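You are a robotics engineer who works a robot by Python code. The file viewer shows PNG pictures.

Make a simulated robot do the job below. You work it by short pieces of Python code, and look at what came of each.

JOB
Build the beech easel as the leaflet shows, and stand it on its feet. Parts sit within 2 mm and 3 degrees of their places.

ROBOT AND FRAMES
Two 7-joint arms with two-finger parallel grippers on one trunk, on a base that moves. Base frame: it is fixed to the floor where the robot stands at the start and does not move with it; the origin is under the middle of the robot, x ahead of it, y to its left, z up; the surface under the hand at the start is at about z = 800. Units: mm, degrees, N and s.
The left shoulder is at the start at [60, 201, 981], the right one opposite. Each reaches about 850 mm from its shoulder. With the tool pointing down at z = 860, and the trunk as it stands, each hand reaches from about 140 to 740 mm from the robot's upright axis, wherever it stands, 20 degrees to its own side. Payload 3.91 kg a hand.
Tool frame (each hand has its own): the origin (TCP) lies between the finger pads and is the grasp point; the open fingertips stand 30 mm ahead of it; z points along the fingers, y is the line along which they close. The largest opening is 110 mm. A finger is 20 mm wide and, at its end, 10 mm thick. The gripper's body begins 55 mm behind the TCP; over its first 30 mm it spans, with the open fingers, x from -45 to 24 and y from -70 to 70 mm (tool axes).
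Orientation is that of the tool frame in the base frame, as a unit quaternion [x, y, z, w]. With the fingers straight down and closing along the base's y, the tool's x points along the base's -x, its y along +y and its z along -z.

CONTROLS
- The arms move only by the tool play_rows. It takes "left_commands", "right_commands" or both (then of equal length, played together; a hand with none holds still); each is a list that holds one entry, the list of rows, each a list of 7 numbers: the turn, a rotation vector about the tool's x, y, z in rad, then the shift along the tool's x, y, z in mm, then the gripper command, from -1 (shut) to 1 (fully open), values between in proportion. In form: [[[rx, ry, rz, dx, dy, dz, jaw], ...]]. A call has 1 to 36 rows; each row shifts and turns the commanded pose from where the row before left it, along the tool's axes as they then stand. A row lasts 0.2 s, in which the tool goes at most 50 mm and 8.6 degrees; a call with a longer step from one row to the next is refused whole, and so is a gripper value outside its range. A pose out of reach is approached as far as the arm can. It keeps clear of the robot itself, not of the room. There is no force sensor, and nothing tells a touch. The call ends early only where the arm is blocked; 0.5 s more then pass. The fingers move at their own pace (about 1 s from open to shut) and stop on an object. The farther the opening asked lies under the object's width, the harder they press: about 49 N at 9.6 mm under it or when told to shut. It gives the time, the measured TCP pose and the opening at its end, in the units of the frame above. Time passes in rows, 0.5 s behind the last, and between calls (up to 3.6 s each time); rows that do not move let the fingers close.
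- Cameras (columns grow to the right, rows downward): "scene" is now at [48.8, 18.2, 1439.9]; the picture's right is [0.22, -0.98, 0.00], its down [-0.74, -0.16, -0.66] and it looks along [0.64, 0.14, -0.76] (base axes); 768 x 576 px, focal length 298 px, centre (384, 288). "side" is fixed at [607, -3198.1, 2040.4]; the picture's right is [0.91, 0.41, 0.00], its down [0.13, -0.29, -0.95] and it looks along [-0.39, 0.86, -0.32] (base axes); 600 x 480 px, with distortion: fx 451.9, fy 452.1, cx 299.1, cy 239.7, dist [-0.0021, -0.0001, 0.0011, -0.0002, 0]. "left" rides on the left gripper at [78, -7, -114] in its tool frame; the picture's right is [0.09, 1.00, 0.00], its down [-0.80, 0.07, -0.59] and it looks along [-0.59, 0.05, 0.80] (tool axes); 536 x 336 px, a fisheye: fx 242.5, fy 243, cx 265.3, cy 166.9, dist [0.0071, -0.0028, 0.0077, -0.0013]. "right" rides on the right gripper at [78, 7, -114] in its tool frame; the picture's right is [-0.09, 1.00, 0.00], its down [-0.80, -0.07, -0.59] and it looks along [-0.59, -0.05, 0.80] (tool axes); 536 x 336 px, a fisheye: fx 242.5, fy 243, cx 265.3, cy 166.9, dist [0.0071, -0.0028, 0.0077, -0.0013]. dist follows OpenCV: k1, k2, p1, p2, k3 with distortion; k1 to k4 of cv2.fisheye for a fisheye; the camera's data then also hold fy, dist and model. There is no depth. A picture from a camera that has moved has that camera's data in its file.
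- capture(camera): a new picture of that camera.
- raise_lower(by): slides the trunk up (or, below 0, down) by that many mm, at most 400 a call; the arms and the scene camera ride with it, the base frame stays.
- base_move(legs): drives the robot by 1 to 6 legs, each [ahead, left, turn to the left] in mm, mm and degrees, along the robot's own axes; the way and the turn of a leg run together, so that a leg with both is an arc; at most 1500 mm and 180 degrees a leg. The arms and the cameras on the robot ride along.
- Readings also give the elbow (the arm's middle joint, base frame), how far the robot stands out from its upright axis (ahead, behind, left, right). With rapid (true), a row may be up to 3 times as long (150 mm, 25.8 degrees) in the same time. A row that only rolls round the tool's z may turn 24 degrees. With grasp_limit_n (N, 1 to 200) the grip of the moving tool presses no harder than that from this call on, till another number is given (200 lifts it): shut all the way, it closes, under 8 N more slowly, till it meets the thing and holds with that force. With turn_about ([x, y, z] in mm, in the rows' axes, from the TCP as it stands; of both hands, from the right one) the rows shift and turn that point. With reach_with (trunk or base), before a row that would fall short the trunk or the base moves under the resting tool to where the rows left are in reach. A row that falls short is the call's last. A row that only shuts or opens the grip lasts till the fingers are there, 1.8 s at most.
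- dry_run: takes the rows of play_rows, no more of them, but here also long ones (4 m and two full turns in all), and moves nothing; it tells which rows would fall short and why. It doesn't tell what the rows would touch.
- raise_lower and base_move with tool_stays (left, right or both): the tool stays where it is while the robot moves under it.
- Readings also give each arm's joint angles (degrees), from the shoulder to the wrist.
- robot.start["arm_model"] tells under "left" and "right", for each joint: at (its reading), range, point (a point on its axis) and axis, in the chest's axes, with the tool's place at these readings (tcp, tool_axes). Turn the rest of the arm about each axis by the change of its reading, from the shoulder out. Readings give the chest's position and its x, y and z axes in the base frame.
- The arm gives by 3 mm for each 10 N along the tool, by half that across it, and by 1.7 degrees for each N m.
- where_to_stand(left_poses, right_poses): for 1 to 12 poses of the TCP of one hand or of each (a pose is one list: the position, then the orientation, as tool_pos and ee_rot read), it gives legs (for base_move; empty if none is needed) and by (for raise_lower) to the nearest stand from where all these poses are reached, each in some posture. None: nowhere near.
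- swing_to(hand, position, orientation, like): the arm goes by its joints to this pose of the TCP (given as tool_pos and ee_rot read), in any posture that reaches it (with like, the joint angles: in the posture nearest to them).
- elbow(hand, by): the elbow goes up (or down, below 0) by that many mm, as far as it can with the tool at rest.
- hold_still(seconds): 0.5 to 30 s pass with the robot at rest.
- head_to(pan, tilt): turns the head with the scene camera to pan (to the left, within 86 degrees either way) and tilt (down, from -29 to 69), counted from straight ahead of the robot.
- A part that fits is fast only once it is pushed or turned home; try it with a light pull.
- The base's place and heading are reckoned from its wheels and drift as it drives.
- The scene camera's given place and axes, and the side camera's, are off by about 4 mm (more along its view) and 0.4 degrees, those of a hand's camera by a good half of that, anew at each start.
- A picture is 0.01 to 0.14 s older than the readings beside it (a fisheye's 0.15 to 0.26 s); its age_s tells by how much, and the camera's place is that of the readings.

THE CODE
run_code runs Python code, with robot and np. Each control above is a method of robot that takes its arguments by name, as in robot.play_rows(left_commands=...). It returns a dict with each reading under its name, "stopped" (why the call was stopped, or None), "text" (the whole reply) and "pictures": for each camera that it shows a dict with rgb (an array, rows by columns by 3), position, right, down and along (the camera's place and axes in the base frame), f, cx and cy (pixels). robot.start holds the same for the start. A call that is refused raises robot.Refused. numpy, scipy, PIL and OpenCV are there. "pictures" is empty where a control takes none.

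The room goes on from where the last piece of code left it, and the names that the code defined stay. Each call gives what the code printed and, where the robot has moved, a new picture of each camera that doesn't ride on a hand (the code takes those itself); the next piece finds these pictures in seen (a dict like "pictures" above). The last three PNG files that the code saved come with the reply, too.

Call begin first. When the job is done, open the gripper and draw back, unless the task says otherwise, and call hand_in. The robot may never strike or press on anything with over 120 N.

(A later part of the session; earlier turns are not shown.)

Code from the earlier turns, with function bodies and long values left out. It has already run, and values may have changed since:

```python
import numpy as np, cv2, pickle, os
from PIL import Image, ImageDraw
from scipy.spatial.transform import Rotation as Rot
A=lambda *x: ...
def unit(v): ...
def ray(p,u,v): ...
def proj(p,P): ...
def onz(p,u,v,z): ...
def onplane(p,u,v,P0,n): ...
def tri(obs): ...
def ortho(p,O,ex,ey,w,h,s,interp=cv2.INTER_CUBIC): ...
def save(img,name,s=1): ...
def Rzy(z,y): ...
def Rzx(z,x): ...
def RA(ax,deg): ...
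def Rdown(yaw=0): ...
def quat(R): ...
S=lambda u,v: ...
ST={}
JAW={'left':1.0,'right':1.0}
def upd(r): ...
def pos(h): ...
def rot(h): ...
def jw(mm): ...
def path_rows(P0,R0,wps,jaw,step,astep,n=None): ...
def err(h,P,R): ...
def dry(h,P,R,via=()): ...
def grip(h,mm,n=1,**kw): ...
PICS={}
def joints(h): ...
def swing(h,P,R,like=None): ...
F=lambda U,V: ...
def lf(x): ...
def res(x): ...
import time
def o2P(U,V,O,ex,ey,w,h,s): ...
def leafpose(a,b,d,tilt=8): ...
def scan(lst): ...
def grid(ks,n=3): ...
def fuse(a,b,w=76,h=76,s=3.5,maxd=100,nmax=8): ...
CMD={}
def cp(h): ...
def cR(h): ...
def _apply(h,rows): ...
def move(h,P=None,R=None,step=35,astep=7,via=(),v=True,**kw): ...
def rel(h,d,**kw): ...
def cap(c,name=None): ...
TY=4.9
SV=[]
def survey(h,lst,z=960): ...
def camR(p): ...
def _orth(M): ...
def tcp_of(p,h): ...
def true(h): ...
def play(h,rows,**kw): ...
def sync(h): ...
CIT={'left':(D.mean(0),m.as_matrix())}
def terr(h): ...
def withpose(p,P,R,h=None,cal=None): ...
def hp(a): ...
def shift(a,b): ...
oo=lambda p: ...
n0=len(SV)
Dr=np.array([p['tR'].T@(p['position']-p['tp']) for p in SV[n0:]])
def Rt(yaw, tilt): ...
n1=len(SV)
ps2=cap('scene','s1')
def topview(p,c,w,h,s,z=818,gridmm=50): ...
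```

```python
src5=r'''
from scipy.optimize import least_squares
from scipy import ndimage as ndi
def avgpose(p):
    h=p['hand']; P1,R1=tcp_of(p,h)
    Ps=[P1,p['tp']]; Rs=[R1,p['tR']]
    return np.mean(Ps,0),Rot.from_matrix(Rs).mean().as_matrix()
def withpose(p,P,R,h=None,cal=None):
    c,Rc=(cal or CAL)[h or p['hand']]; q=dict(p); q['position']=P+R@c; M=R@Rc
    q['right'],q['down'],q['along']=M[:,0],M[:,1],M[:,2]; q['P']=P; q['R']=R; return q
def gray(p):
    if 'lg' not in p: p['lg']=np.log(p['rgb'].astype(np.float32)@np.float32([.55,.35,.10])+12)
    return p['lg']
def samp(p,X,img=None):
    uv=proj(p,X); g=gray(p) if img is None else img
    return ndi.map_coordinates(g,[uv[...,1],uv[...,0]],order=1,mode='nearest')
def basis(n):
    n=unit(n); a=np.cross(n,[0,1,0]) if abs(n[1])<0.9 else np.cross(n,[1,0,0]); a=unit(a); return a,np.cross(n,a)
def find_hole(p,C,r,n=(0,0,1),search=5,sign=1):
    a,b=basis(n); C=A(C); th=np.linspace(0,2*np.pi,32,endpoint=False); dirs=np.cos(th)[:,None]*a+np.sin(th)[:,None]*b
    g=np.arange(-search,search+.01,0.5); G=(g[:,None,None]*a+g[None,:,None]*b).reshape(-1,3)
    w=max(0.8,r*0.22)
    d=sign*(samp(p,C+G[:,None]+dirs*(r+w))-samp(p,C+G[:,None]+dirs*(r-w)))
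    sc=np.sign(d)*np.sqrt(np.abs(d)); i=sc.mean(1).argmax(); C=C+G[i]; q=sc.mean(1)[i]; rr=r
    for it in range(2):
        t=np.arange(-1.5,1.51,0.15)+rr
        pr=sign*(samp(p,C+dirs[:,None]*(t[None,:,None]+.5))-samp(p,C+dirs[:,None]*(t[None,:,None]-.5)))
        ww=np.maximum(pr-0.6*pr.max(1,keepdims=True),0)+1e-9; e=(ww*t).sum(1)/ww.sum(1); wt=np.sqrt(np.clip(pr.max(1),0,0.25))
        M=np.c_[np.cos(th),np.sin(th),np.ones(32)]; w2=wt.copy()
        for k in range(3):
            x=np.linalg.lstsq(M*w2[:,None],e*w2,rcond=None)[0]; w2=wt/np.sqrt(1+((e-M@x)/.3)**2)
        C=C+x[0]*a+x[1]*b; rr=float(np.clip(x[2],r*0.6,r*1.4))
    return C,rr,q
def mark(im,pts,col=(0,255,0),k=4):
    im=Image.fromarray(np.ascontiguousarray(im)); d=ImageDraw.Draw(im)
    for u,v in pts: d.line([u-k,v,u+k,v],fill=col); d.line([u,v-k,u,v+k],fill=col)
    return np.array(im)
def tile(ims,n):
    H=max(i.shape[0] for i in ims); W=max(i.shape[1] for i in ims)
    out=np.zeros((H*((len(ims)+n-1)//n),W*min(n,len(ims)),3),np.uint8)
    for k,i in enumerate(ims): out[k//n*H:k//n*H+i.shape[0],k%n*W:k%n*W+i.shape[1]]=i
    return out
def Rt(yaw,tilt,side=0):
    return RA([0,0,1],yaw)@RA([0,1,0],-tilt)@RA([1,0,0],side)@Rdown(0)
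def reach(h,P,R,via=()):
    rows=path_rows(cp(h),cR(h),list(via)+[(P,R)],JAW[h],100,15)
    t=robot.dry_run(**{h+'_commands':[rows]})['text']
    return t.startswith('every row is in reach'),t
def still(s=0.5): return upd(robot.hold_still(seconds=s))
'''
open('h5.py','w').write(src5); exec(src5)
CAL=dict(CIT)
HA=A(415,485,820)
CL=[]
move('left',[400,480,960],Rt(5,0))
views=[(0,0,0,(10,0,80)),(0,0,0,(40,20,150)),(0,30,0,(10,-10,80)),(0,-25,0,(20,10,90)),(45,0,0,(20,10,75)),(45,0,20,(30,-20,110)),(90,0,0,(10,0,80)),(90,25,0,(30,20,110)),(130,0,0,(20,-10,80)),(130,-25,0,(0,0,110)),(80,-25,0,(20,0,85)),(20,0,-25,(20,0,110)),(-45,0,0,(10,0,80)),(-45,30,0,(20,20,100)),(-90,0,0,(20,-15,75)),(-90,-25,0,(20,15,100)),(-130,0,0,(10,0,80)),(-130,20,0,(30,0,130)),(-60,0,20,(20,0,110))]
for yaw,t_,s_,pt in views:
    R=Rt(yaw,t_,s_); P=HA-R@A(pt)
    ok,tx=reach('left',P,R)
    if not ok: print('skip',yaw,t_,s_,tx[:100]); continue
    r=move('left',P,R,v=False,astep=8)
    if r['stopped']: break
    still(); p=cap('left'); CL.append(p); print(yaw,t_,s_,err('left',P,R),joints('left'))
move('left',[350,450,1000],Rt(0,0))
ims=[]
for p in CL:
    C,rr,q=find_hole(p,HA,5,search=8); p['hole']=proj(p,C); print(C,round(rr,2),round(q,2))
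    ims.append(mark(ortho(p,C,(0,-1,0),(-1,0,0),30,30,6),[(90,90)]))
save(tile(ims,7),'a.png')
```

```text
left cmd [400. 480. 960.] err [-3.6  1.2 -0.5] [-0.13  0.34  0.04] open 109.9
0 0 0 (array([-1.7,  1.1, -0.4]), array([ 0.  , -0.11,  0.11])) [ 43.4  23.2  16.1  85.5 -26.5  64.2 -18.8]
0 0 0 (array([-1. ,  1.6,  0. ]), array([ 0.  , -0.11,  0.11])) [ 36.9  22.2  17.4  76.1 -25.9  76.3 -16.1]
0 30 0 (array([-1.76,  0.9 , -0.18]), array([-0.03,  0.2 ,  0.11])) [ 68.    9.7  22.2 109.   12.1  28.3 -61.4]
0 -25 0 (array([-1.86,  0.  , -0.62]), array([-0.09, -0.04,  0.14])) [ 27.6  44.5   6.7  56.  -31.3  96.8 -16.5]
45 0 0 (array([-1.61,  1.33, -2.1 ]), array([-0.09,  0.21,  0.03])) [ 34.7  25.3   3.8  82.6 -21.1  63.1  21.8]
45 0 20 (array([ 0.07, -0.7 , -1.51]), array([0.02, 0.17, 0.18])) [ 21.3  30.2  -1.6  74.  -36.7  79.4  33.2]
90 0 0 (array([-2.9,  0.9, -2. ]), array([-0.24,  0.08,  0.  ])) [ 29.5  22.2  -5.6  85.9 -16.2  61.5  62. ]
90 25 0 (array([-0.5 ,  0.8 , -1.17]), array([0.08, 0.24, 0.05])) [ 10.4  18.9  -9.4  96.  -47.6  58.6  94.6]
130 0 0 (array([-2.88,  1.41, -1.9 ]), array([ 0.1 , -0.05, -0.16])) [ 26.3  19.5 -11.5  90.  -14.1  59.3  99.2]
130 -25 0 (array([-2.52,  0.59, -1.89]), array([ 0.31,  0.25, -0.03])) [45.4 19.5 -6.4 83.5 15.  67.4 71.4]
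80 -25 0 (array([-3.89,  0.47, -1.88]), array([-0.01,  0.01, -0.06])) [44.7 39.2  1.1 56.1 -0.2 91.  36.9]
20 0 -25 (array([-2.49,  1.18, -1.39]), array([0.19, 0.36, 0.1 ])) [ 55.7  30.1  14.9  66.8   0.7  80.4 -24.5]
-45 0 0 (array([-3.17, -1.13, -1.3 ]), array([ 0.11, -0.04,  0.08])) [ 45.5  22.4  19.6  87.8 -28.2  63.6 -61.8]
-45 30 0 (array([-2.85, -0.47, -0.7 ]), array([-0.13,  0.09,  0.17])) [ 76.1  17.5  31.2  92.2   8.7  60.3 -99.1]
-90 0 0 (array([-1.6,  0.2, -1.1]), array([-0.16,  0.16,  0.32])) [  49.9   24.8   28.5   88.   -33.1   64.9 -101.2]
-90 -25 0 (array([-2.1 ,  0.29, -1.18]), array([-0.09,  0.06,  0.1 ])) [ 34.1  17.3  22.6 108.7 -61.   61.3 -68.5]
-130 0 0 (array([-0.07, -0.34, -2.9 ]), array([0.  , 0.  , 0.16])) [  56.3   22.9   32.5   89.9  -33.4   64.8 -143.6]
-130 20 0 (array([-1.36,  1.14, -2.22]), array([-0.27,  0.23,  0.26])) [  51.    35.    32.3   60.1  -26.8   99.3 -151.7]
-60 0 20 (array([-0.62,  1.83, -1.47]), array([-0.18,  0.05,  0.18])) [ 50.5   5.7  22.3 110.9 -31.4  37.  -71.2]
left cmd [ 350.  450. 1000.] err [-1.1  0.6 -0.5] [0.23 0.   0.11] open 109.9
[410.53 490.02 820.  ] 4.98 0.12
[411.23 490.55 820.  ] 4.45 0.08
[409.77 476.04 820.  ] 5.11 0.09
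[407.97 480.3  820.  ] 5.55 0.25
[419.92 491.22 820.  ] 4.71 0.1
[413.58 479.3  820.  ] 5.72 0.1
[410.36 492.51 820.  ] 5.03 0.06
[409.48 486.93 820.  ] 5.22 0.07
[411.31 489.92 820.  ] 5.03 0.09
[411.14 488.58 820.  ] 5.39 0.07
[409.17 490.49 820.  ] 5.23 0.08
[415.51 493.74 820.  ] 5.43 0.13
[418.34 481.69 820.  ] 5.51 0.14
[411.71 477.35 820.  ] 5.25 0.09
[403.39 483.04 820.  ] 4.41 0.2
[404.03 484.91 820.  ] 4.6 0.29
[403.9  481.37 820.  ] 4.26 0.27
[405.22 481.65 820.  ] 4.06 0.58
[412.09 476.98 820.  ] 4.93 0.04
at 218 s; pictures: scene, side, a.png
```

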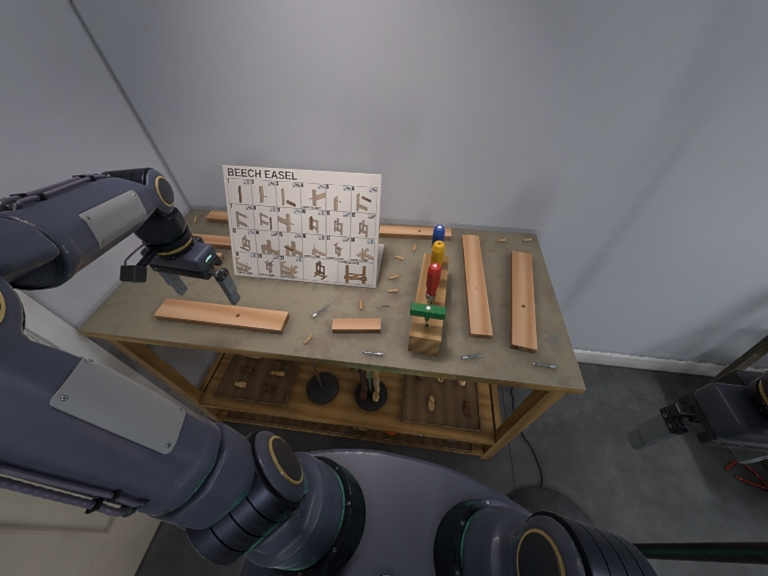

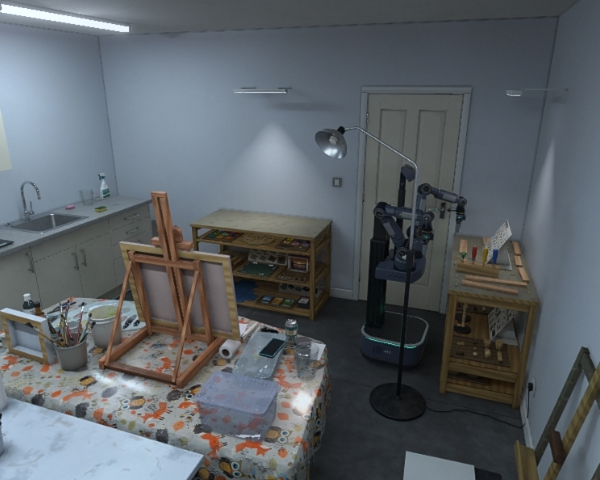

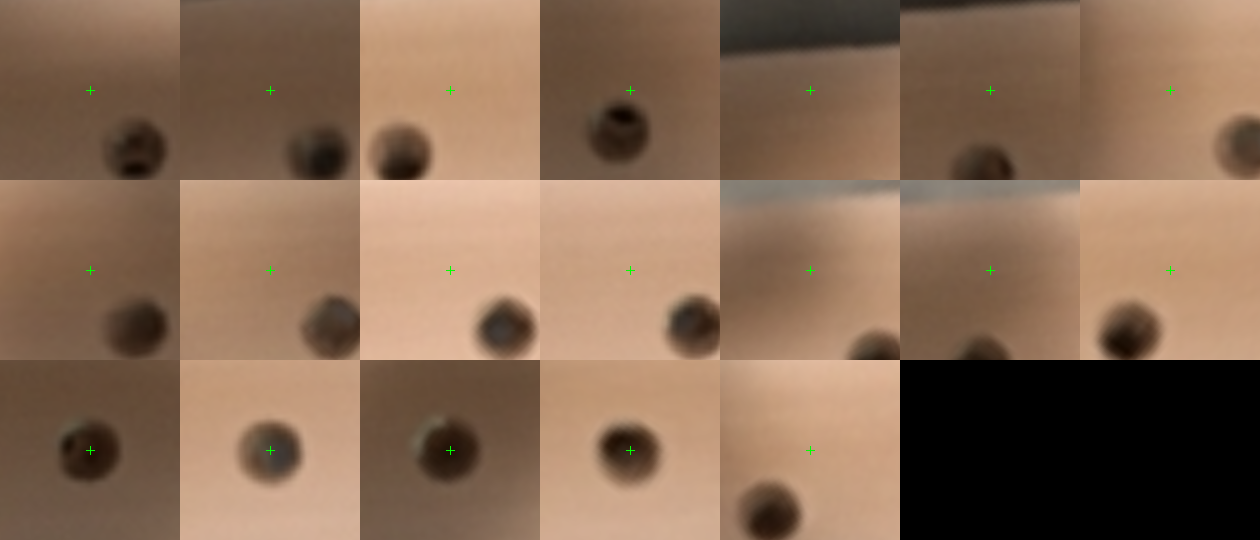

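```python
src6=r'''
def gray(p):
    if 'g2' not in p: p['g2']=p['rgb'].astype(np.float32)@np.float32([.55,.35,.10])
    return p['g2']
def find_hole(p,C,r,n=(0,0,1),search=5,sign=1):
    a,b=basis(n); C=A(C); th=np.linspace(0,2*np.pi,32,endpoint=False); dirs=np.cos(th)[:,None]*a+np.sin(th)[:,None]*b
    g=np.arange(-search,search+.01,0.5); G=(g[:,None,None]*a+g[None,:,None]*b).reshape(-1,3)
    w=max(1.0,r*0.25)
    d=sign*np.log((samp(p,C+G[:,None]+dirs*(r+w))+10)/(samp(p,C+G[:,None]+dirs*(r-w))+10))
    sc=np.sign(d)*np.sqrt(np.abs(d)); i=sc.mean(1).argmax(); C=C+G[i]; q=sc.mean(1)[i]; rr=r
    for it in range(3):
        t=np.arange(-1.5,1.51,0.15)+rr
        pr=sign*(samp(p,C+dirs[:,None]*(t[None,:,None]+.5))-samp(p,C+dirs[:,None]*(t[None,:,None]-.5)))
        ww=np.maximum(pr-0.6*pr.max(1,keepdims=True),0)+1e-9; e=(ww*t).sum(1)/ww.sum(1); wt=np.sqrt(np.clip(pr.max(1),1e-3,12))
        M=np.c_[np.cos(th),np.sin(th),np.ones(32)]; w2=wt.copy()
        for k in range(3):
            x=np.linalg.lstsq(M*w2[:,None],e*w2,rcond=None)[0]; w2=wt/np.sqrt(1+((e-M@x)/.3)**2)
        C=C+x[0]*a+x[1]*b; rr=float(np.clip(x[2],r*0.7,r*1.3))
    return C,rr,q
def hand_boxes(op):
    """rough boxes (lo,hi) of the gripper in its tool frame"""
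    o=op/2
    return [(A(-12,o-1,-12),A(12,o+12,32)),(A(-12,-o-12,-12),A(12,-o+1,32)),(A(-14,o-1,-60),A(14,o+22,-5)),(A(-14,-o-22,-60),A(14,-o+1,-5)),(A(-47,-78,-140),A(33,78,-52))]
def seg_hits(o,X,lo,hi):
    d=X-o; d=np.where(np.abs(d)<1e-9,1e-9,d); t1=(lo-o)/d; t2=(hi-o)/d
    tn=np.minimum(t1,t2).max(-1); tf=np.maximum(t1,t2).min(-1)
    return (tn<tf)&(tn<0.995)&(tf>0)
def visible(p,X,occ=()):
    uv=proj(p,X); H,W=p['rgb'].shape[:2]
    ok=(uv[:,0]>3)&(uv[:,0]<W-4)&(uv[:,1]>3)&(uv[:,1]<H-4)&((X-p['position'])@p['along']>0)
    if p.get('model')=='fisheye':
        ok&=np.hypot(uv[:,0]-p['cx'],uv[:,1]-p['cy'])<258
        P,R=p['P'],p['R']; o=R.T@(p['position']-P); Xt=(X-P)@R
        for lo,hi in hand_boxes(p.get('op',110)): ok&=~seg_hits(o,Xt,lo,hi)
    for (P,R,lo,hi) in occ: ok&=~seg_hits(R.T@(p['position']-P),(X-P)@R,A(lo),A(hi))
    return ok
def box_pts(cam,lo,hi,step=8,skipz=False):
    """points on the edges of a box seen from cam (box frame): point, direction, silhouette flag"""
    out=[]
    for k in range(3):
        i,j=(k+1)%3,(k+2)%3
        for si in(0,1):
            for sj in(0,1):
                vi=(cam[i]>hi[i]) if si else (cam[i]<lo[i]); vj=(cam[j]>hi[j]) if sj else (cam[j]<lo[j])
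                if not(vi or vj): continue
                if skipz and ((i==2 and not si) or (j==2 and not sj)): continue
                n=max(2,int((hi[k]-lo[k]-6)/step)+1)
                for t in np.linspace(lo[k]+3,hi[k]-3,n):
                    X=np.zeros(3); X[k]=t; X[i]=hi[i] if si else lo[i]; X[j]=hi[j] if sj else lo[j]
                    d=np.zeros(3); d[k]=1
                    # skip edges of faces seen almost edge-on
                    gi=abs(cam[i]-X[i])/np.linalg.norm(cam-X); gj=abs(cam[j]-X[j])/np.linalg.norm(cam-X)
                    if (vi and gi<0.12) or (vj and gj<0.12): continue
                    out.append(np.r_[X,d,vi!=vj])
    return np.array(out).reshape(-1,7)
def edge_search(p,X,Dv,rng=4,thr=5):
    uv=proj(p,X); t=proj(p,X+Dv)-uv; t/=np.linalg.norm(t,axis=1,keepdims=True)+1e-9; n=np.c_[-t[:,1],t[:,0]]
    s=np.arange(-rng-1,rng+1.01,0.25)
    Q=uv[:,None,None]+n[:,None,None]*s[None,:,None,None]+t[:,None,None]*A(-1.5,0,1.5)[None,None,:,None]
    if 'f32' not in p: p['f32']=p['rgb'].astype(np.float32)
    pr=cv2.remap(p['f32'],Q[...,0].reshape(len(X),-1).astype(np.float32),Q[...,1].reshape(len(X),-1).astype(np.float32),cv2.INTER_LINEAR).reshape(len(X),len(s),3,3).mean(2)
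    g=np.linalg.norm(pr[:,8:]-pr[:,:-8],axis=2)/1.7; ss=s[4:-4]
    gw=g*np.exp(-0.5*(ss/(rng*1.2))**2); i=gw.argmax(1); m=g[np.arange(len(X)),i]
    w=np.maximum(g-0.7*m[:,None],0)*(np.abs(ss[None]-ss[i][:,None])<1.6)+1e-12
    e=(w*ss).sum(1)/w.sum(1); ok=(m>thr)&(i>0)&(i<len(ss)-1)
    return uv+n*e[:,None],n,ok
def draw(p,boxes,s=2.5,holes=(),crop=None,flip=None):
    im=Image.fromarray(p['rgb']); im=im.resize((int(im.width*s),int(im.height*s)),Image.BICUBIC); d=ImageDraw.Draw(im)
    for P,R,lo,hi in boxes:
        E=box_pts(R.T@(p['position']-P),A(lo),A(hi),4)
        if len(E)==0: continue
        X=E[:,:3]@R.T+P; X=X[visible(p,X)]
        for u,v in (proj(p,X)+.5)*s: d.ellipse([u-.8,v-.8,u+.8,v+.8],fill=(0,255,0))
    for C in holes:
        u,v=(proj(p,A(C))+.5)*s; d.line([u-4,v,u+4,v],fill=(0,255,255)); d.line([u,v-4,u,v+4],fill=(0,255,255))
    a=np.array(im)
    if p.get('model')=='fisheye':
        a=a[:int(200*s)]
        if flip is not False: a=a[::-1,::-1]
    if crop: a=a[int(crop[1]*s):int(crop[3]*s),int(crop[0]*s):int(crop[2]*s)]
    return a
'''
open('h6.py','w').write(src6); exec(src6)
CL=[withpose(p,*avgpose(p)) for p in CL]
ims=[]
for p in CL:
    C,rr,q=find_hole(p,(402,482,820),5.2,search=6); p['hole']=proj(p,C); print(C,round(rr,2),round(q,2))
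    ims.append(mark(ortho(p,C,(0,-1,0),(-1,0,0),30,30,6),[(90,90)]))
save(tile(ims,7),'a.png')
X,e=tri([(p,*p['hole']) for p in CL]); print(X,np.array(e).T)
save(topview(CL[1],(400,530),440,120,3.5,z=X[2],gridmm=20),'b.png')
```

```text
[399.97 482.39 820.  ] 4.66 0.73
[400.34 483.22 820.  ] 4.93 0.7
[399.19 483.78 820.  ] 5.03 0.82
[399.87 482.27 820.  ] 4.75 0.78
[398.8  481.59 820.  ] 5.16 0.8
[399.84 480.56 820.  ] 5.14 0.72
[399.34 478.82 820.  ] 5.17 0.73
[399.68 478.33 820.  ] 4.81 0.7
[401.21 477.97 820.  ] 5.13 0.74
[401.48 477.88 820.  ] 4.69 0.81
[398.57 478.71 820.  ] 4.88 0.85
[399.85 482.36 820.  ] 4.87 0.87
[402.03 482.91 820.  ] 4.81 0.78
[401.96 484.3  820.  ] 4.87 0.84
[403.75 483.03 820.  ] 4.85 0.8
[404.29 483.97 820.  ] 5.13 0.78
[404.94 480.49 820.  ] 4.74 0.76
[405.51 480.79 820.  ] 4.82 0.83
[403.02 483.99 820.  ] 4.93 0.81
[401.36 481.4  818.33] [[-1.3 -2.  -2.9 -1.3 -2.9 -1.2 -2.9 -2.6 -3.2 -2.6 -3.2 -0.8 -1.9 -3.  -2.8 -3.6 -4.  -3.6 -3.5]
 [ 1.   0.6  0.1  2.   1.3  1.5  2.1  1.3  2.1  2.8  3.7  0.6 -0.1 -0.3  1.1  2.8  0.7  0.6  1. ]]
at 218 s; pictures: a.png, b.png
```

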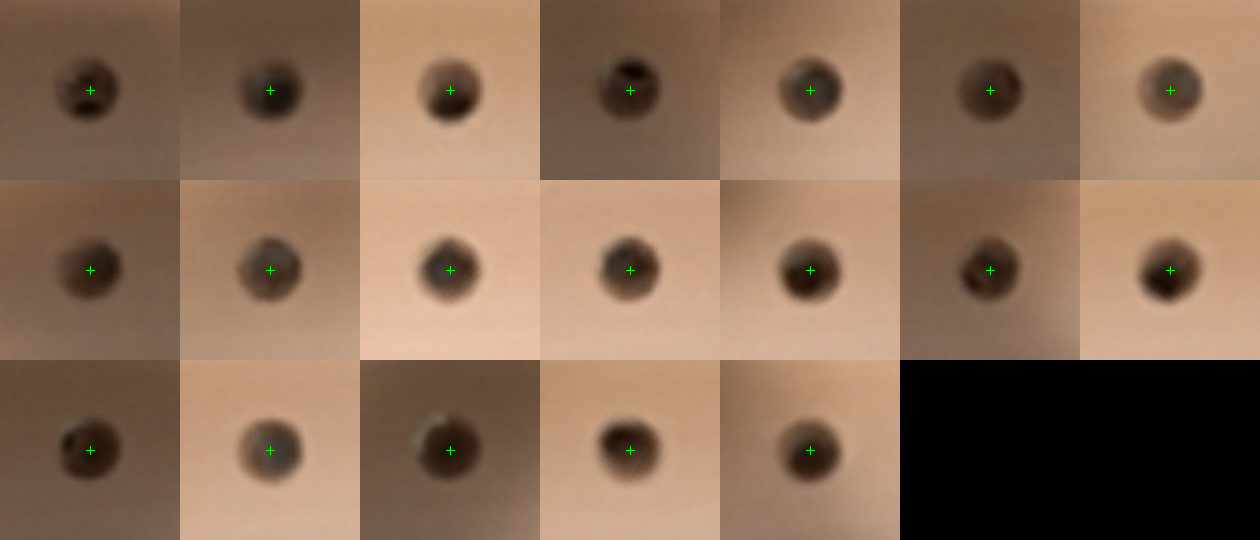

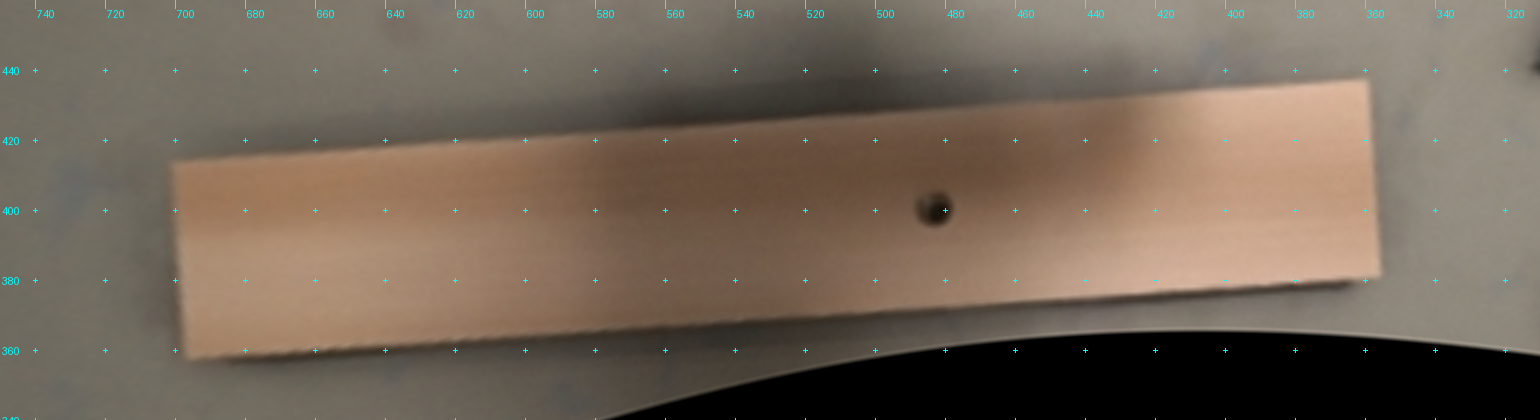

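```python
from scipy.sparse import lil_matrix
rv=lambda v: Rot.from_rotvec(np.radians(v)).as_matrix()
def fitG(pics):
    Rs=[avgpose(p)[1]@p['cR'].T for p in pics]; G=Rot.from_matrix(Rs).mean().as_matrix()
    t=np.mean([avgpose(p)[0]-G@p['cp'] for p in pics],0); return G,t
def avg3(pics):
    G,t=fitG(pics); out=[]
    for p in pics:
        P,R=avgpose(p); P2=G@p['cp']+t; R2=G@p['cR']
        out.append((P*2/3+P2/3,Rot.from_matrix([R,R,R2]).mean().as_matrix()))
    print('cmd scatter',np.std([avgpose(p)[0]-G@p['cp']-t for p in pics],0),'cam-read',np.std([tcp_of(p,p['hand'])[0]-p['tp'] for p in pics],0))
    return out
def calib(pics,h,box0,hole0,iters=3,fixz=None):
    poses=avg3(pics); N=len(pics); c0,Rc0=CIT[h]
    x=np.r_[np.zeros(6),box0,hole0,np.zeros(6*N)]
    def view(x,i):
        d=x[14+6*i:20+6*i]; P,R=poses[i]
        return withpose(pics[i],P+d[:3],rv(d[3:])@R,h,{h:(c0+x[:3],rv(x[3:6])@Rc0)})
    def bx(x): return A(x[6],x[7],x[9]),RA([0,0,1],x[8]),A(x[10]/2,x[11]/2,1)
    for it in range(iters):
        obs=[]; P,R,hs=bx(x)
        for i in range(N):
            q=view(x,i); E=box_pts(A(0,0,1000),A(-hs[0],-hs[1],-20),A(hs[0],hs[1],0),10)
            t_=np.linspace(-.97,.97,30); s_=np.linspace(-.8,.8,6)
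            U=np.array([[t,s,0] for t in t_ for s in(-1,1)]+[[t,s,0] for s in s_ for t in(-1,1)]); Dv=np.array([[1,0,0]]*60+[[0,1,0]]*12,float)
            X=(U*hs)@R.T+P; ok=visible(q,X); uv,n,o2=edge_search(q,X,Dv@R.T,rng=[5,3,2][it]); ok&=o2
            obs.append((U[ok],uv[ok],n[ok]))
        def res(x):
            P,R,hs=bx(x); r=[]
            for i,(U,uv,n) in enumerate(obs):
                q=view(x,i); r.append(((proj(q,(U*hs)@R.T+P)-uv)*n).sum(1)/0.6); r.append((proj(q,A(x[12],x[13],x[9]))-pics[i]['hole'])/0.25)
                r.append(x[14+6*i:20+6*i]/A(.4,.4,.4,.06,.06,.06))
            r.append(x[:6]/A(2,2,2,.3,.3,.3)); r.append([0 if fixz is None else (x[9]-fixz)/.2]); return np.concatenate(r)
        M=len(res(x)); Sp=lil_matrix((M,len(x)),dtype=int); Sp[:,:14]=1; k=0
        for i,(U,_,_) in enumerate(obs): Sp[k:k+len(U)+8,14+6*i:20+6*i]=1; k+=len(U)+8
        o=least_squares(res,x,jac_sparsity=Sp,loss='soft_l1',max_nfev=8,x_scale='jac',tr_options=dict(atol=1e-10,btol=1e-10,maxiter=400)); x=o.x
        print(it,x[:14],np.sqrt(np.mean(o.fun**2)))
    print('view dev',x[14:].reshape(-1,6).std(0))
    return (c0+x[:3],rv(x[3:6])@Rc0),x
t=time.time()
cal,xL=calib(CL,'left',[397.5,527,93.9,818.3,341,56],[401.4,481.4]); print(time.time()-t)
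CAL['left']=cal; print(cal[0])
```

```text
cmd scatter [0.87 0.82 0.74] cam-read [0.69 0.61 0.49]
0 [ -0.3   -0.88  -0.14   0.13  -0.05   0.08 397.83 526.46  93.97 818.53 342.47  56.52 400.97 481.29] 1.032113358816809
1 [ -2.13  -3.26  -0.21  -0.05   0.    -0.01 399.4  525.3   94.   819.44 341.52  56.44 402.42 480.08] 0.49504429130891586
2 [ -2.26  -3.13  -0.11  -0.1    0.02  -0.03 399.14 525.48  94.   819.95 340.52  56.32 402.16 480.39] 0.3705228426403837
view dev [0.38 0.36 0.32 0.02 0.01 0.06]
2.9552221298217773
[  75.77   -8.8  -114.19]
at 218 s; pictures: none, as the robot has not moved
```

```python
def gn(res,x,n=5,eps=1e-3,c=1.5,groups=None,ret=False):
    x=np.array(x,float)
    for it in range(n):
        r=res(x); J=np.stack([(res(x+eps*np.eye(len(x))[k])-r)/eps for k in range(len(x))],1)
        dx=np.zeros(len(x))
        for _ in range(4):
            w=1/np.sqrt(1+((r+J@dx)/c)**2); H=(J*w[:,None]).T@J+1e-6*np.eye(len(x)); dx=-np.linalg.solve(H,J.T@(w*r))
        x=x+dx
        if np.abs(dx).max()<5e-3: break
    return x,res(x),np.sqrt(np.diag(np.linalg.inv(H)))
def calib(pics,h,x0,iters=(3,2),fixz=None):
    poses=avg3(pics); N=len(pics); c0,Rc0=CIT[h]
    x=np.r_[x0[:14],np.zeros(6*N)]
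    def view(x,i):
        d=x[14+6*i:20+6*i]; P,R=poses[i]
        return withpose(pics[i],P+d[:3],rv(d[3:])@R,h,{h:(c0+x[:3],rv(x[3:6])@Rc0)})
    def bx(x): return A(x[6],x[7],x[9]),RA([0,0,1],x[8]),A(x[10]/2,x[11]/2,1)
    for rng in iters:
        obs=[]; P,R,hs=bx(x)
        for i in range(N):
            q=view(x,i)
            t_=np.linspace(-.97,.97,30); s_=np.linspace(-.8,.8,6)
            U=np.array([[t,s,0] for t in t_ for s in(-1,1)]+[[t,s,0] for s in s_ for t in(-1,1)]); Dv=np.array([[1,0,0]]*60+[[0,1,0]]*12,float)
            X=(U*hs)@R.T+P; ok=visible(q,X); uv,n,o2=edge_search(q,X,Dv@R.T,rng=rng); ok&=o2
            obs.append((U[ok],uv[ok],n[ok]))
        cache={}
        def res(x):
            P,R,hs=bx(x); r=[]
            for i,(U,uv,n) in enumerate(obs):
                key=(i,x[:14].tobytes(),x[14+6*i:20+6*i].tobytes())
                if key not in cache:
                    q=view(x,i); cache[key]=np.r_[((proj(q,(U*hs)@R.T+P)-uv)*n).sum(1)/0.6,(proj(q,A(x[12],x[13],x[9]))-pics[i]['hole'])/0.25,x[14+6*i:20+6*i]/A(.45,.45,.45,.06,.06,.06)]
                r.append(cache[key])
            r.append(x[:6]/A(3,3,3,.3,.3,.3)); r.append([0 if fixz is None else (x[9]-fixz)/.2]); return np.concatenate(r)
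        x,r,sd=gn(res,x,n=3); print(x[:14],np.sqrt(np.mean(r**2)))
    print('sd',sd[:14]); print('view dev',x[14:].reshape(-1,6).std(0))
    return (c0+x[:3],rv(x[3:6])@Rc0),x
cal,xL=calib(CL,'left',xL); CAL['left']=cal; print(cal[0])
HB=A(590,-243,820); CR=[]
move('right',[450,-250,980],Rt(0,0))
views=[(0,0,0,(10,0,80)),(0,10,0,(40,20,150)),(0,30,0,(10,-10,80)),(0,-15,0,(20,10,90)),(45,0,0,(20,10,75)),(45,10,20,(30,-20,110)),(90,0,0,(10,0,80)),(90,20,0,(30,20,110)),(130,0,0,(20,-10,80)),(130,-20,0,(0,0,110)),(80,-10,0,(20,0,85)),(20,0,-20,(20,0,110)),(-45,0,0,(10,0,80)),(-45,20,0,(20,20,100)),(-90,0,0,(20,-15,75)),(-90,-20,0,(20,15,100)),(-130,0,0,(10,0,80)),(-130,-20,0,(30,0,130)),(-60,0,-15,(20,0,110))]
for yaw,t_,s_,pt in views:
    R=Rt(yaw,t_,s_); P=HB-R@A(pt)
    ok,tx=reach('right',P,R)
    if not ok: print('skip',yaw,t_,s_,tx[:100]); continue
    r=move('right',P,R,v=False,astep=8)
    if r['stopped']: break
    still(); p=cap('right'); CR.append(p)
move('right',[450,-250,1000],Rt(0,0))
CR=[withpose(p,*avgpose(p)) for p in CR]
save(topview(CR[1],(630,-240),160,420,2.5,z=820,gridmm=20),'b.png')
```

```text
cmd scatter [0.87 0.82 0.74] cam-read [0.69 0.61 0.49]
[ -2.85  -3.46   0.43  -0.21   0.09  -0.12 399.05 525.61  94.07 820.43 339.24  56.06 402.13 480.48] 0.3321184978678289
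[ -2.86  -3.46   0.44  -0.21   0.09  -0.12 399.05 525.61  94.07 820.44 339.22  56.05 402.13 480.48] 0.33492911472402076
sd [0.46 0.36 1.09 0.08 0.08 0.13 0.17 0.34 0.13 0.38 1.76 0.3  0.15 0.14]
view dev [0.38 0.33 0.3  0.02 0.01 0.04]
[  75.16   -9.12 -113.64]
right cmd [ 450. -250.  980.] err [-5.6 -2.7  0.3] [-0.11  0.    0.  ] open 109.9
right cmd [ 450. -250. 1000.] err [-5.  -1.9  1.2] [ 0.   -0.23  0.23] open 109.9
at 260 s; pictures: scene, side, b.png
```

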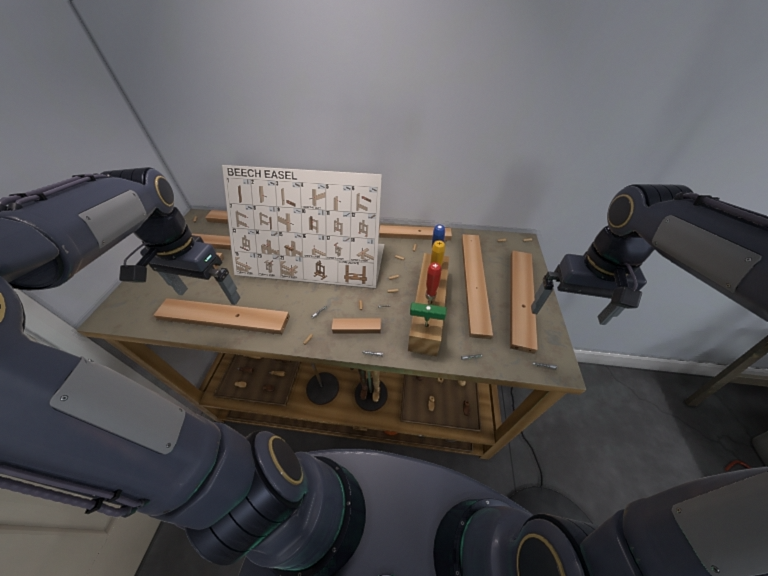

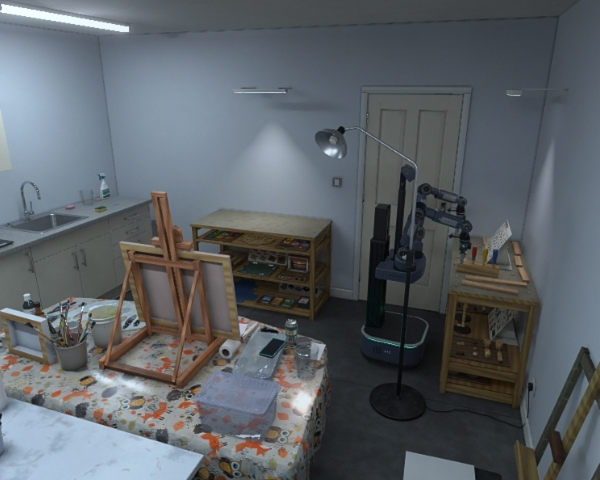

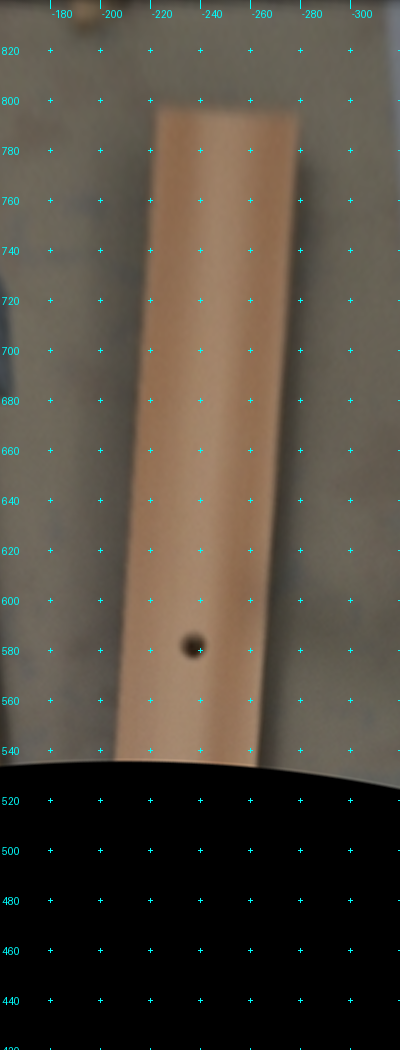

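```python
CIT['right']=(np.mean([p['tR'].T@(PICS.get('x',p)['position']-p['tp']) for p in SV[n0:n1+2]],0),CIT['right'][1]) if False else CIT['right']
ims=[]
for p in CR:
    C,rr,q=find_hole(p,(582,-237,820),5.2,search=7); p['hole']=proj(p,C); print(C,round(rr,2),round(q,2))
    ims.append(mark(ortho(p,C,(0,-1,0),(-1,0,0),30,30,4),[(60,60)]))
save(tile(ims,10),'a.png')
# CR pictures carry averaged poses already: keep those
for p in CR+CL: p['avg']=(p['P'],p['R'])
def avgpose(p):
    if 'avg' in p: return p['avg']
    P1,R1=tcp_of(p,p['hand'])
    return (P1+p['tp'])/2,Rot.from_matrix([R1,p['tR']]).mean().as_matrix()
cal,xR=calib(CR,'right',np.r_[np.zeros(6),627,-240,-3.5,820,340,56,582,-237],iters=(6,3,2),fixz=820); CAL['right']=cal; print(cal[0])
cal,xL=calib(CL,'left',xL,iters=(2,),fixz=820); CAL['left']=cal; print(cal[0])
```

```text
[ 581.64 -238.36  820.  ] 4.17 0.7
[ 581.76 -237.19  820.  ] 4.46 0.7
[ 583.49 -235.98  820.  ] 4.77 0.64
[ 582.09 -236.44  820.  ] 4.24 0.73
[ 583.38 -237.76  820.  ] 4.61 0.73
[ 583.49 -237.05  820.  ] 4.76 0.75
[ 584.14 -236.81  820.  ] 4.74 0.75
[ 584.78 -236.81  820.  ] 4.7 0.72
[ 584.36 -236.02  820.  ] 4.65 0.77
[ 584.34 -237.64  820.  ] 3.69 0.67
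[ 583.55 -237.74  820.  ] 4.02 0.69
[ 582.13 -237.98  820.  ] 4.51 0.72
[ 582.96 -236.37  820.  ] 4.68 0.74
[ 582.28 -236.2   820.  ] 4.64 0.69
[ 583.19 -234.39  820.  ] 4.75 0.77
[ 583.04 -235.23  820.  ] 4.63 0.77
[ 583.51 -234.57  820.  ] 4.72 0.77
[ 583.28 -234.92  820.  ] 4.48 0.71
[ 583.04 -236.62  820.  ] 4.66 0.72
cmd scatter [0.96 1.07 0.76] cam-read [0.52 0.56 0.26]
[  -0.44    0.84   -0.55    0.01   -0.09   -0.06  628.73 -239.02   -3.6   820.08  341.47   56.68  583.41 -236.28] 0.6590105745127028
[  -0.41    0.86   -0.57    0.01   -0.09   -0.07  628.76 -239.01   -3.6   820.08  341.53   56.68  583.4  -236.28] 0.38371899570051715
[  -0.41    0.86   -0.58    0.01   -0.09   -0.07  628.75 -239.01   -3.6   820.08  341.54   56.68  583.4  -236.27] 0.360041579827252
sd [0.54 0.29 1.17 0.05 0.1  0.17 0.31 0.18 0.17 0.19 1.93 0.32 0.14 0.15]
view dev [0.35 0.41 0.27 0.01 0.02 0.02]
[  76.61    7.13 -114.46]
cmd scatter [0.83 0.94 0.81] cam-read [0.69 0.61 0.49]
[ -2.8   -3.28   0.7   -0.21   0.11  -0.15 398.93 525.85  94.1  820.05 339.31  56.06 402.02 480.72] 0.3186518329066588
sd [0.45 0.36 1.07 0.08 0.08 0.13 0.17 0.34 0.13 0.18 1.74 0.29 0.15 0.14]
view dev [0.29 0.35 0.26 0.01 0.01 0.04]
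[  75.22   -8.95 -113.38]
at 260 s; pictures: a.png
```

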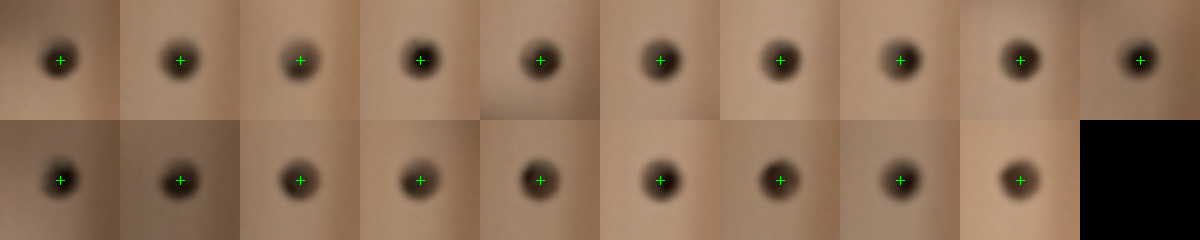

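```python
CAL['left']=(CAL['left'][0]+A(0.1,0,-0.35),CAL['left'][1]); CAL['right']=(CAL['right'][0]+A(-0.15,0,0.6),CAL['right'][1])
def zoom(p,Xc,half=30,s=8,pts=(),lines=(),up=None,f=None):
    """virtual pinhole view towards Xc; +-half mm at that distance"""
    o=A(p['position']); d=unit(A(Xc)-o); 
    upv=A(p['down']) if (up is None and p.get('model')=='fisheye') else (-A(p['down']) if up is None else A(up))
    ey=-unit(upv-(upv@d)*d); ex=np.cross(ey,d)
    hw,hh=(half,half) if np.isscalar(half) else half
    im=Image.fromarray(ortho(p,Xc,ex,ey,2*hw,2*hh,s)); dr=ImageDraw.Draw(im); L=np.linalg.norm(A(Xc)-o)
    def to(X):
        v=A(X)-o; v=v*L/(v@d); return (v@ex*s+im.width/2,v@ey*s+im.height/2)
    for X in pts:
        u,v=to(X); dr.line([u-4,v,u+4,v],fill=(0,255,255)); dr.line([u,v-4,u,v+4],fill=(0,255,255))
    for a,b in lines:
        n=max(2,int(np.linalg.norm(A(b)-A(a))*s/7))
        for t in np.linspace(0,1,n):
            u,v=to(A(a)*(1-t)+A(b)*t); dr.ellipse([u-.7,v-.7,u+.7,v+.7],fill=(0,255,0))
    ZM.append((p,A(Xc),ex,ey,s,im.width,im.height)); del ZM[:-40]
    return np.array(im)
ZM=[]
def boxlines(P,R,lo,hi):
    out=[]
    for k in range(3):
        i,j=(k+1)%3,(k+2)%3
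        for a in(lo[i],hi[i]):
            for b in(lo[j],hi[j]):
                X=np.zeros(3); X[i]=a; X[j]=b; Y=X.copy(); X[k]=lo[k]; Y[k]=hi[k]; out.append((P+R@X,P+R@Y))
    return out
ims=[]
for p in (CL[2],CR[2]):
    q=withpose(p,p['P'],p['R']); 
    for sy in(1,-1):
        ims.append(zoom(q,q['P']+q['R']@A(0,sy*58,15),30,7,lines=boxlines(q['P'],q['R'],(-10,min(sy*55,sy*65),0),(10,max(sy*55,sy*65),30))))
save(tile(ims,4),'a.png')
```

```text
at 260 s; pictures: a.png
```

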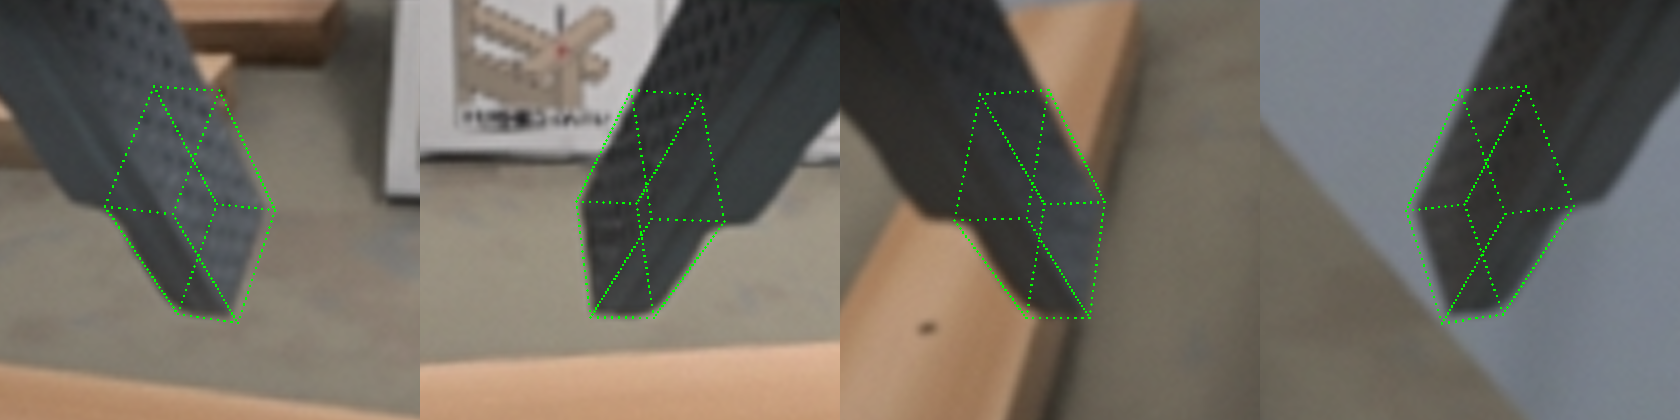

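```python
src7=r'''
HIST={'left':[],'right':[]}
def sync(h):
    P,R=true(h); CMD[h]=[(P+pos(h))/2,Rot.from_matrix([R,rot(h)]).mean().as_matrix()]; HIST[h]=[]
def rebase(h,n=8):
    """shift my copy of the commanded pose onto the recent free-air readings"""
    H=HIST[h][-n:]
    if len(H)<2: return
    G=Rot.from_matrix([Rm@Rc.T for Pc,Rc,Pm,Rm in H]).mean().as_matrix(); P0=cp(h)
    t=np.mean([Pm-(P0+G@(Pc-P0)) for Pc,Rc,Pm,Rm in H],0)
    f=lambda P:P0+G@(P-P0)+t
    HIST[h]=[(f(Pc),G@Rc,Pm,Rm) for Pc,Rc,Pm,Rm in H]; CMD[h]=[f(P0),G@cR(h)]
def note_free(h,P=None,R=None):
    P=pos(h) if P is None else P; R=rot(h) if R is None else R
    HIST[h].append((cp(h),cR(h),P,R))
def move(h,P=None,R=None,step=35,astep=7,via=(),v=False,free=True,**kw):
    P=cp(h) if P is None else A(P); R=cR(h) if R is None else R
    if free: rebase(h)
    rows=path_rows(cp(h),cR(h),list(via)+[(P,R)],JAW[h],step,astep)
    r=play(h,rows,**kw)
    if r['stopped']: raise RuntimeError('move stopped: %s at %s'%(r['stopped'],pos(h)))
    e=err(h,P,R)
    if free: note_free(h)
    if v or np.linalg.norm(e[0])>3.5: print(h,'cmd',P,'err',e[0],e[1],'open',ST[h+'_opening'])
    return r
def meas(h):
    P,R=true(h); return (P+pos(h))/2,Rot.from_matrix([R,rot(h)]).mean().as_matrix()
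def cap(c,name=None,free=True):
    p=robot.capture(camera=c)['pictures'][c]
    if c in('left','right'):
        p.update(tp=pos(c),tR=rot(c),cp=cp(c),cR=cR(c),hand=c,op=ST[c+'_opening'])
        P,R=avgpose(p); p['avg']=(P,R)
        if free and np.linalg.norm(P-cp(c))<2.5 and len(HIST[c])>3:
            P=P*.7+cp(c)*.3
        p=withpose(p,P,R)
    if name: PICS[name]=p
    return p
def look(c,name=None,**kw):
    still(); return cap(c,name,**kw)
def after_base():
    for h in('left','right'): sync(h)
def base(legs,**kw):
    r=upd(robot.base_move(legs=[[float(x) for x in l] for l in legs],**kw)); still(); after_base()
    print('base',ST['robot x, y, heading'],r['stopped'],ST['stands out']); return r
def trunk(by,**kw):
    r=upd(robot.raise_lower(by=float(by),**kw)); still(); after_base(); print('chest',ST['chest position'],r['stopped']); return r
def swing(h,P,R,like=None):
    kw={} if like is None else dict(like=[float(x) for x in like])
    r=upd(robot.swing_to(hand=h,position=[float(x) for x in P],orientation=quat(R),**kw)); still(); sync(h)
    e=err(h,P,R); print(h,'swung',pos(h),'err',e[0],'joints',joints(h),r['stopped']); return r
def zray(k,U,V):
    p,Xc,ex,ey,s,W,H=ZM[k]; X=Xc+ex*(U-W/2)/s+ey*(V-H/2)/s; return (p,*proj(p,X))
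def topview(p,c,w,h,s,z=820,gridmm=50):
    im=Image.fromarray(ortho(p,A(c[0],c[1],z),(0,-1,0),(-1,0,0),w,h,s)); d=ImageDraw.Draw(im)
    if gridmm:
        ys=np.arange(np.ceil((c[1]-w/2)/gridmm)*gridmm,c[1]+w/2,gridmm); xs=np.arange(np.ceil((c[0]-h/2)/gridmm)*gridmm,c[0]+h/2,gridmm)
        for y in ys:
            U=(c[1]-y+w/2)*s; d.text((U-8,0),str(int(y)),fill=(0,255,255))
            for x in xs:
                V=(c[0]-x+h/2)*s; d.line([U-2,V,U+2,V],fill=(0,255,255)); d.line([U,V-2,U,V+2],fill=(0,255,255))
        for x in xs: d.text((2,(c[0]-x+h/2)*s-5),str(int(x)),fill=(0,255,255))
    return np.array(im)
def raw(p,s=2.5): 
    im=Image.fromarray(np.ascontiguousarray(p['rgb'][:200][::-1,::-1])); return np.array(im.resize((int(im.width*s),int(im.height*s)),Image.BICUBIC))
def rawuv(U,V,s=2.5): return 535.5-U/s,199.5-V/s
'''
open('h7.py','w').write(src7); exec(src7)
sync('left'); sync('right')
SVc=[withpose(p,*avgpose(p)) for p in SV]
f=lambda k,U,V,z=800: onz(SVc[k],*rawuv(U,V,2.8),z)
print('front edge',f(0,900,550),f(0,400,475),f(2,900,539),f(2,88,322),f(5+1,1008,508),f(6,600,555))
print('left edge',f(4,200,503),f(4,395,100)); print('right edge',f(8,1130,530),f(9,1028,331),'back',f(9,600,373))
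# lamp
side=robot.start['pictures']['side']; print(onz(side,398,400,20))
print(onz(ps2,548,515,20), onz(robot.start['pictures']['scene'],550,515,20))
print(ST['stands out'])
```

```text
front edge [342.77 189.43 800.  ] [326.7  367.44 800.  ] [318.2  488.06 800.  ] [289.98 877.67 800.  ] [ 391.01 -363.39  800.  ] [ 375.62 -196.    800.  ]
left edge [290.94 875.14 800.  ] [501.74 889.92 800.  ]
right edge [ 564.1  -342.54  800.  ] [ 926.29 -311.07  800.  ] back [908.28 -68.65 800.  ]
[ 173.52 -587.11   20.  ]
[ 272.91 -570.56   20.  ] [ 274.78 -578.23   20.  ]
[490.0, 287.0, 521.0, 372.0]
at 260 s; pictures: none, as the robot has not moved
```

```python
src8=r'''
AM=robot.start['arm_model']
def _rot(a,t):
    K=np.array([[0,-a[2],a[1]],[a[2],0,-a[0]],[-a[1],a[0],0]]); return np.eye(3)+np.sin(t)*K+(1-np.cos(t))*K@K
class Arm:
    def __init__(s,h):
        m=AM[h]; s.h=h; s.at=A(m['at']); s.rg=A(m['range']); s.ax=np.array([unit(a) for a in m['axis']]); s.pt=A(m['point'])
        s.S=s.pt[1]; s.E=s.pt[3]; s.W=s.pt[5]; s.T=A(m['tcp']); s.R=_orth(A(m['tool_axes']).T)
        s.l1=np.linalg.norm(s.E-s.S); s.l2=np.linalg.norm(s.W-s.E); s.wt=s.R.T@(s.W-s.T)
    def fk(s,q):
        d=np.radians(A(q)-s.at); R=np.eye(3); Rs=[]
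        for i in range(7): R=R@_rot(s.ax[i],d[i]); Rs.append(R)
        E=s.S+Rs[2]@(s.E-s.S); W=E+Rs[3]@(s.W-s.E); return E,W,W+Rs[6]@(s.T-s.W),Rs[6]@s.R
    def dec(s,R,i):
        a,b,c=s.ax[i:i+3]; p=c; q=R@c; out=[]
        ab=a@b; al=(ab*(b@p)-a@q)/(ab*ab-1); be=(ab*(a@q)-b@p)/(ab*ab-1); cr=np.cross(a,b)
        g2=(1-al*al-be*be-2*al*be*ab)/(cr@cr); g=np.sqrt(max(g2,0))
        def ang(w,u,v):
            u=u-w*(w@u); v=v-w*(w@v); return np.arctan2(w@np.cross(u,v),u@v)
        for sg in(1,-1):
            z=al*a+be*b+sg*g*cr; t2=ang(b,p,z); t1=ang(a,z,q); M=(_rot(a,t1)@_rot(b,t2)).T@R; t3=ang(c,b,M@b)
            qq=(np.degrees([t1,t2,t3])+s.at[i:i+3]+180)%360-180
            out.append(qq)
        return out
    def ik(s,P,R,ch=None,psis=range(-100,101,10)):
        """all postures: (least margin, psi, q, elbow in base)"""
        C,Rc=ch or chest(); Pl=Rc.T@(A(P)-C); Rl=Rc.T@R; W=Pl+Rl@s.wt; v=W-s.S; L=np.linalg.norm(v)
        if L>s.l1+s.l2-0.5: return []
        bend=np.degrees(np.arccos(np.clip((L*L-s.l1**2-s.l2**2)/(2*s.l1*s.l2),-1,1)))
        b0=np.degrees(np.arccos(unit(s.E-s.S)@unit(s.W-s.E))); q4=s.at[3]+bend-b0
        R4=_rot(s.ax[3],np.radians(q4-s.at[3])); W0=s.E+R4@(s.W-s.E)-s.S; E0=s.E-s.S
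        fr=lambda u,e:np.stack([unit(u),unit(e-unit(u)*(unit(u)@e)),np.cross(unit(u),unit(e-unit(u)*(unit(u)@e)))],1)
        F0=fr(W0,E0); out=[]; sg=-1 if s.h=='left' else 1
        for psi in psis:
            R3=_rot(unit(v),sg*np.radians(psi))@fr(v,A(0,0,1))@F0.T
            for qa in s.dec(R3,0):
                for qb in s.dec((R3@R4).T@Rl@s.R.T,4):
                    q=np.r_[qa,q4,qb]; m=np.minimum(q-s.rg[:,0],s.rg[:,1]-q).min()
                    if m>0: out.append((m,psi,q,C+Rc@(s.S+R3@E0)))
        return sorted(out,key=lambda t:-t[0])
def chest(): return A(ST['chest position']),_orth(A(ST['chest axes']).T)
ARM={h:Arm(h) for h in('left','right')}
def ikrep(h,P,R,ch=None,n=1,psis=range(-20,91,10)):
    L=[t for t in ARM[h].ik(P,R,ch,psis) if abs(t[2][2])<100]
    if not L: return h+' none'
    return ' | '.join('%s m%.0f psi%d %s el%s'%(h[0],t[0],t[1],np.round(t[2]).astype(int),np.round(t[3]).astype(int)) for t in L[:n])
TY=4.7
EU=RA([0,0,1],TY)@A(1,0,0); EW=RA([0,0,1],TY)@A(0,1,0); EZ=A(0,0,1)
'''
open('h8.py','w').write(src8); exec(src8)
for h in('left','right'):
    C,Rc=chest(); E,W,T_,R_=ARM[h].fk(joints(h)); print(C+Rc@T_,pos(h),C+Rc@E,ST[h+'_elbow'],joints(h)); print(ikrep(h,pos(h),rot(h),n=3))
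move('left',[330,300,1080],Rt(0,0)); move('right',[330,-220,1100],Rt(0,0))
print(ST['stands out'])
base([[0,0,4.5]]); base([[0,390,0]])
```

```text
[349.28 448.78 998.3 ] [349.1 452.  998.1] [  75.06  329.39 1292.31] [73.7, 330.2, 1294.8] [ 46.3   3.5  18.8  94.6 -19.8  73.4 -23.3]
l m45 psi0 [-41  15 -84  94   0  70 -41] el[ 127  258 1307] | l m44 psi-10 [-42  22 -92  94   9  71 -49] el[ 156  228 1304] | l m44 psi10 [-33   8 -69  94  -9  71 -33] el[ 102  290 1304]
[ 444.93 -254.34 1001.18] [ 445.  -251.9 1001.2] [ 148.07 -309.06 1289.06] [148.4, -305.1, 1291.0] [ -4.2  15.    0.1  93.  -20.7  74.3  10.1]
r m44 psi0 [-48  24 -58  93   0  71  -8] el[ 151 -214 1306] | r m43 psi10 [-35  18 -39  93  -9  72   0] el[ 148 -255 1303] | r m43 psi-10 [-55  30 -71  93   9  72 -15] el[ 158 -174 1303]
[376.0, 287.0, 370.0, 394.0]
base [-0.3, -2.7, 4.5] None [376.0, 287.0, 370.0, 394.0]
base [-31.2, 402.5, 4.9] None [376.0, 287.0, 370.0, 394.0]
at 268 s; pictures: scene, side
```

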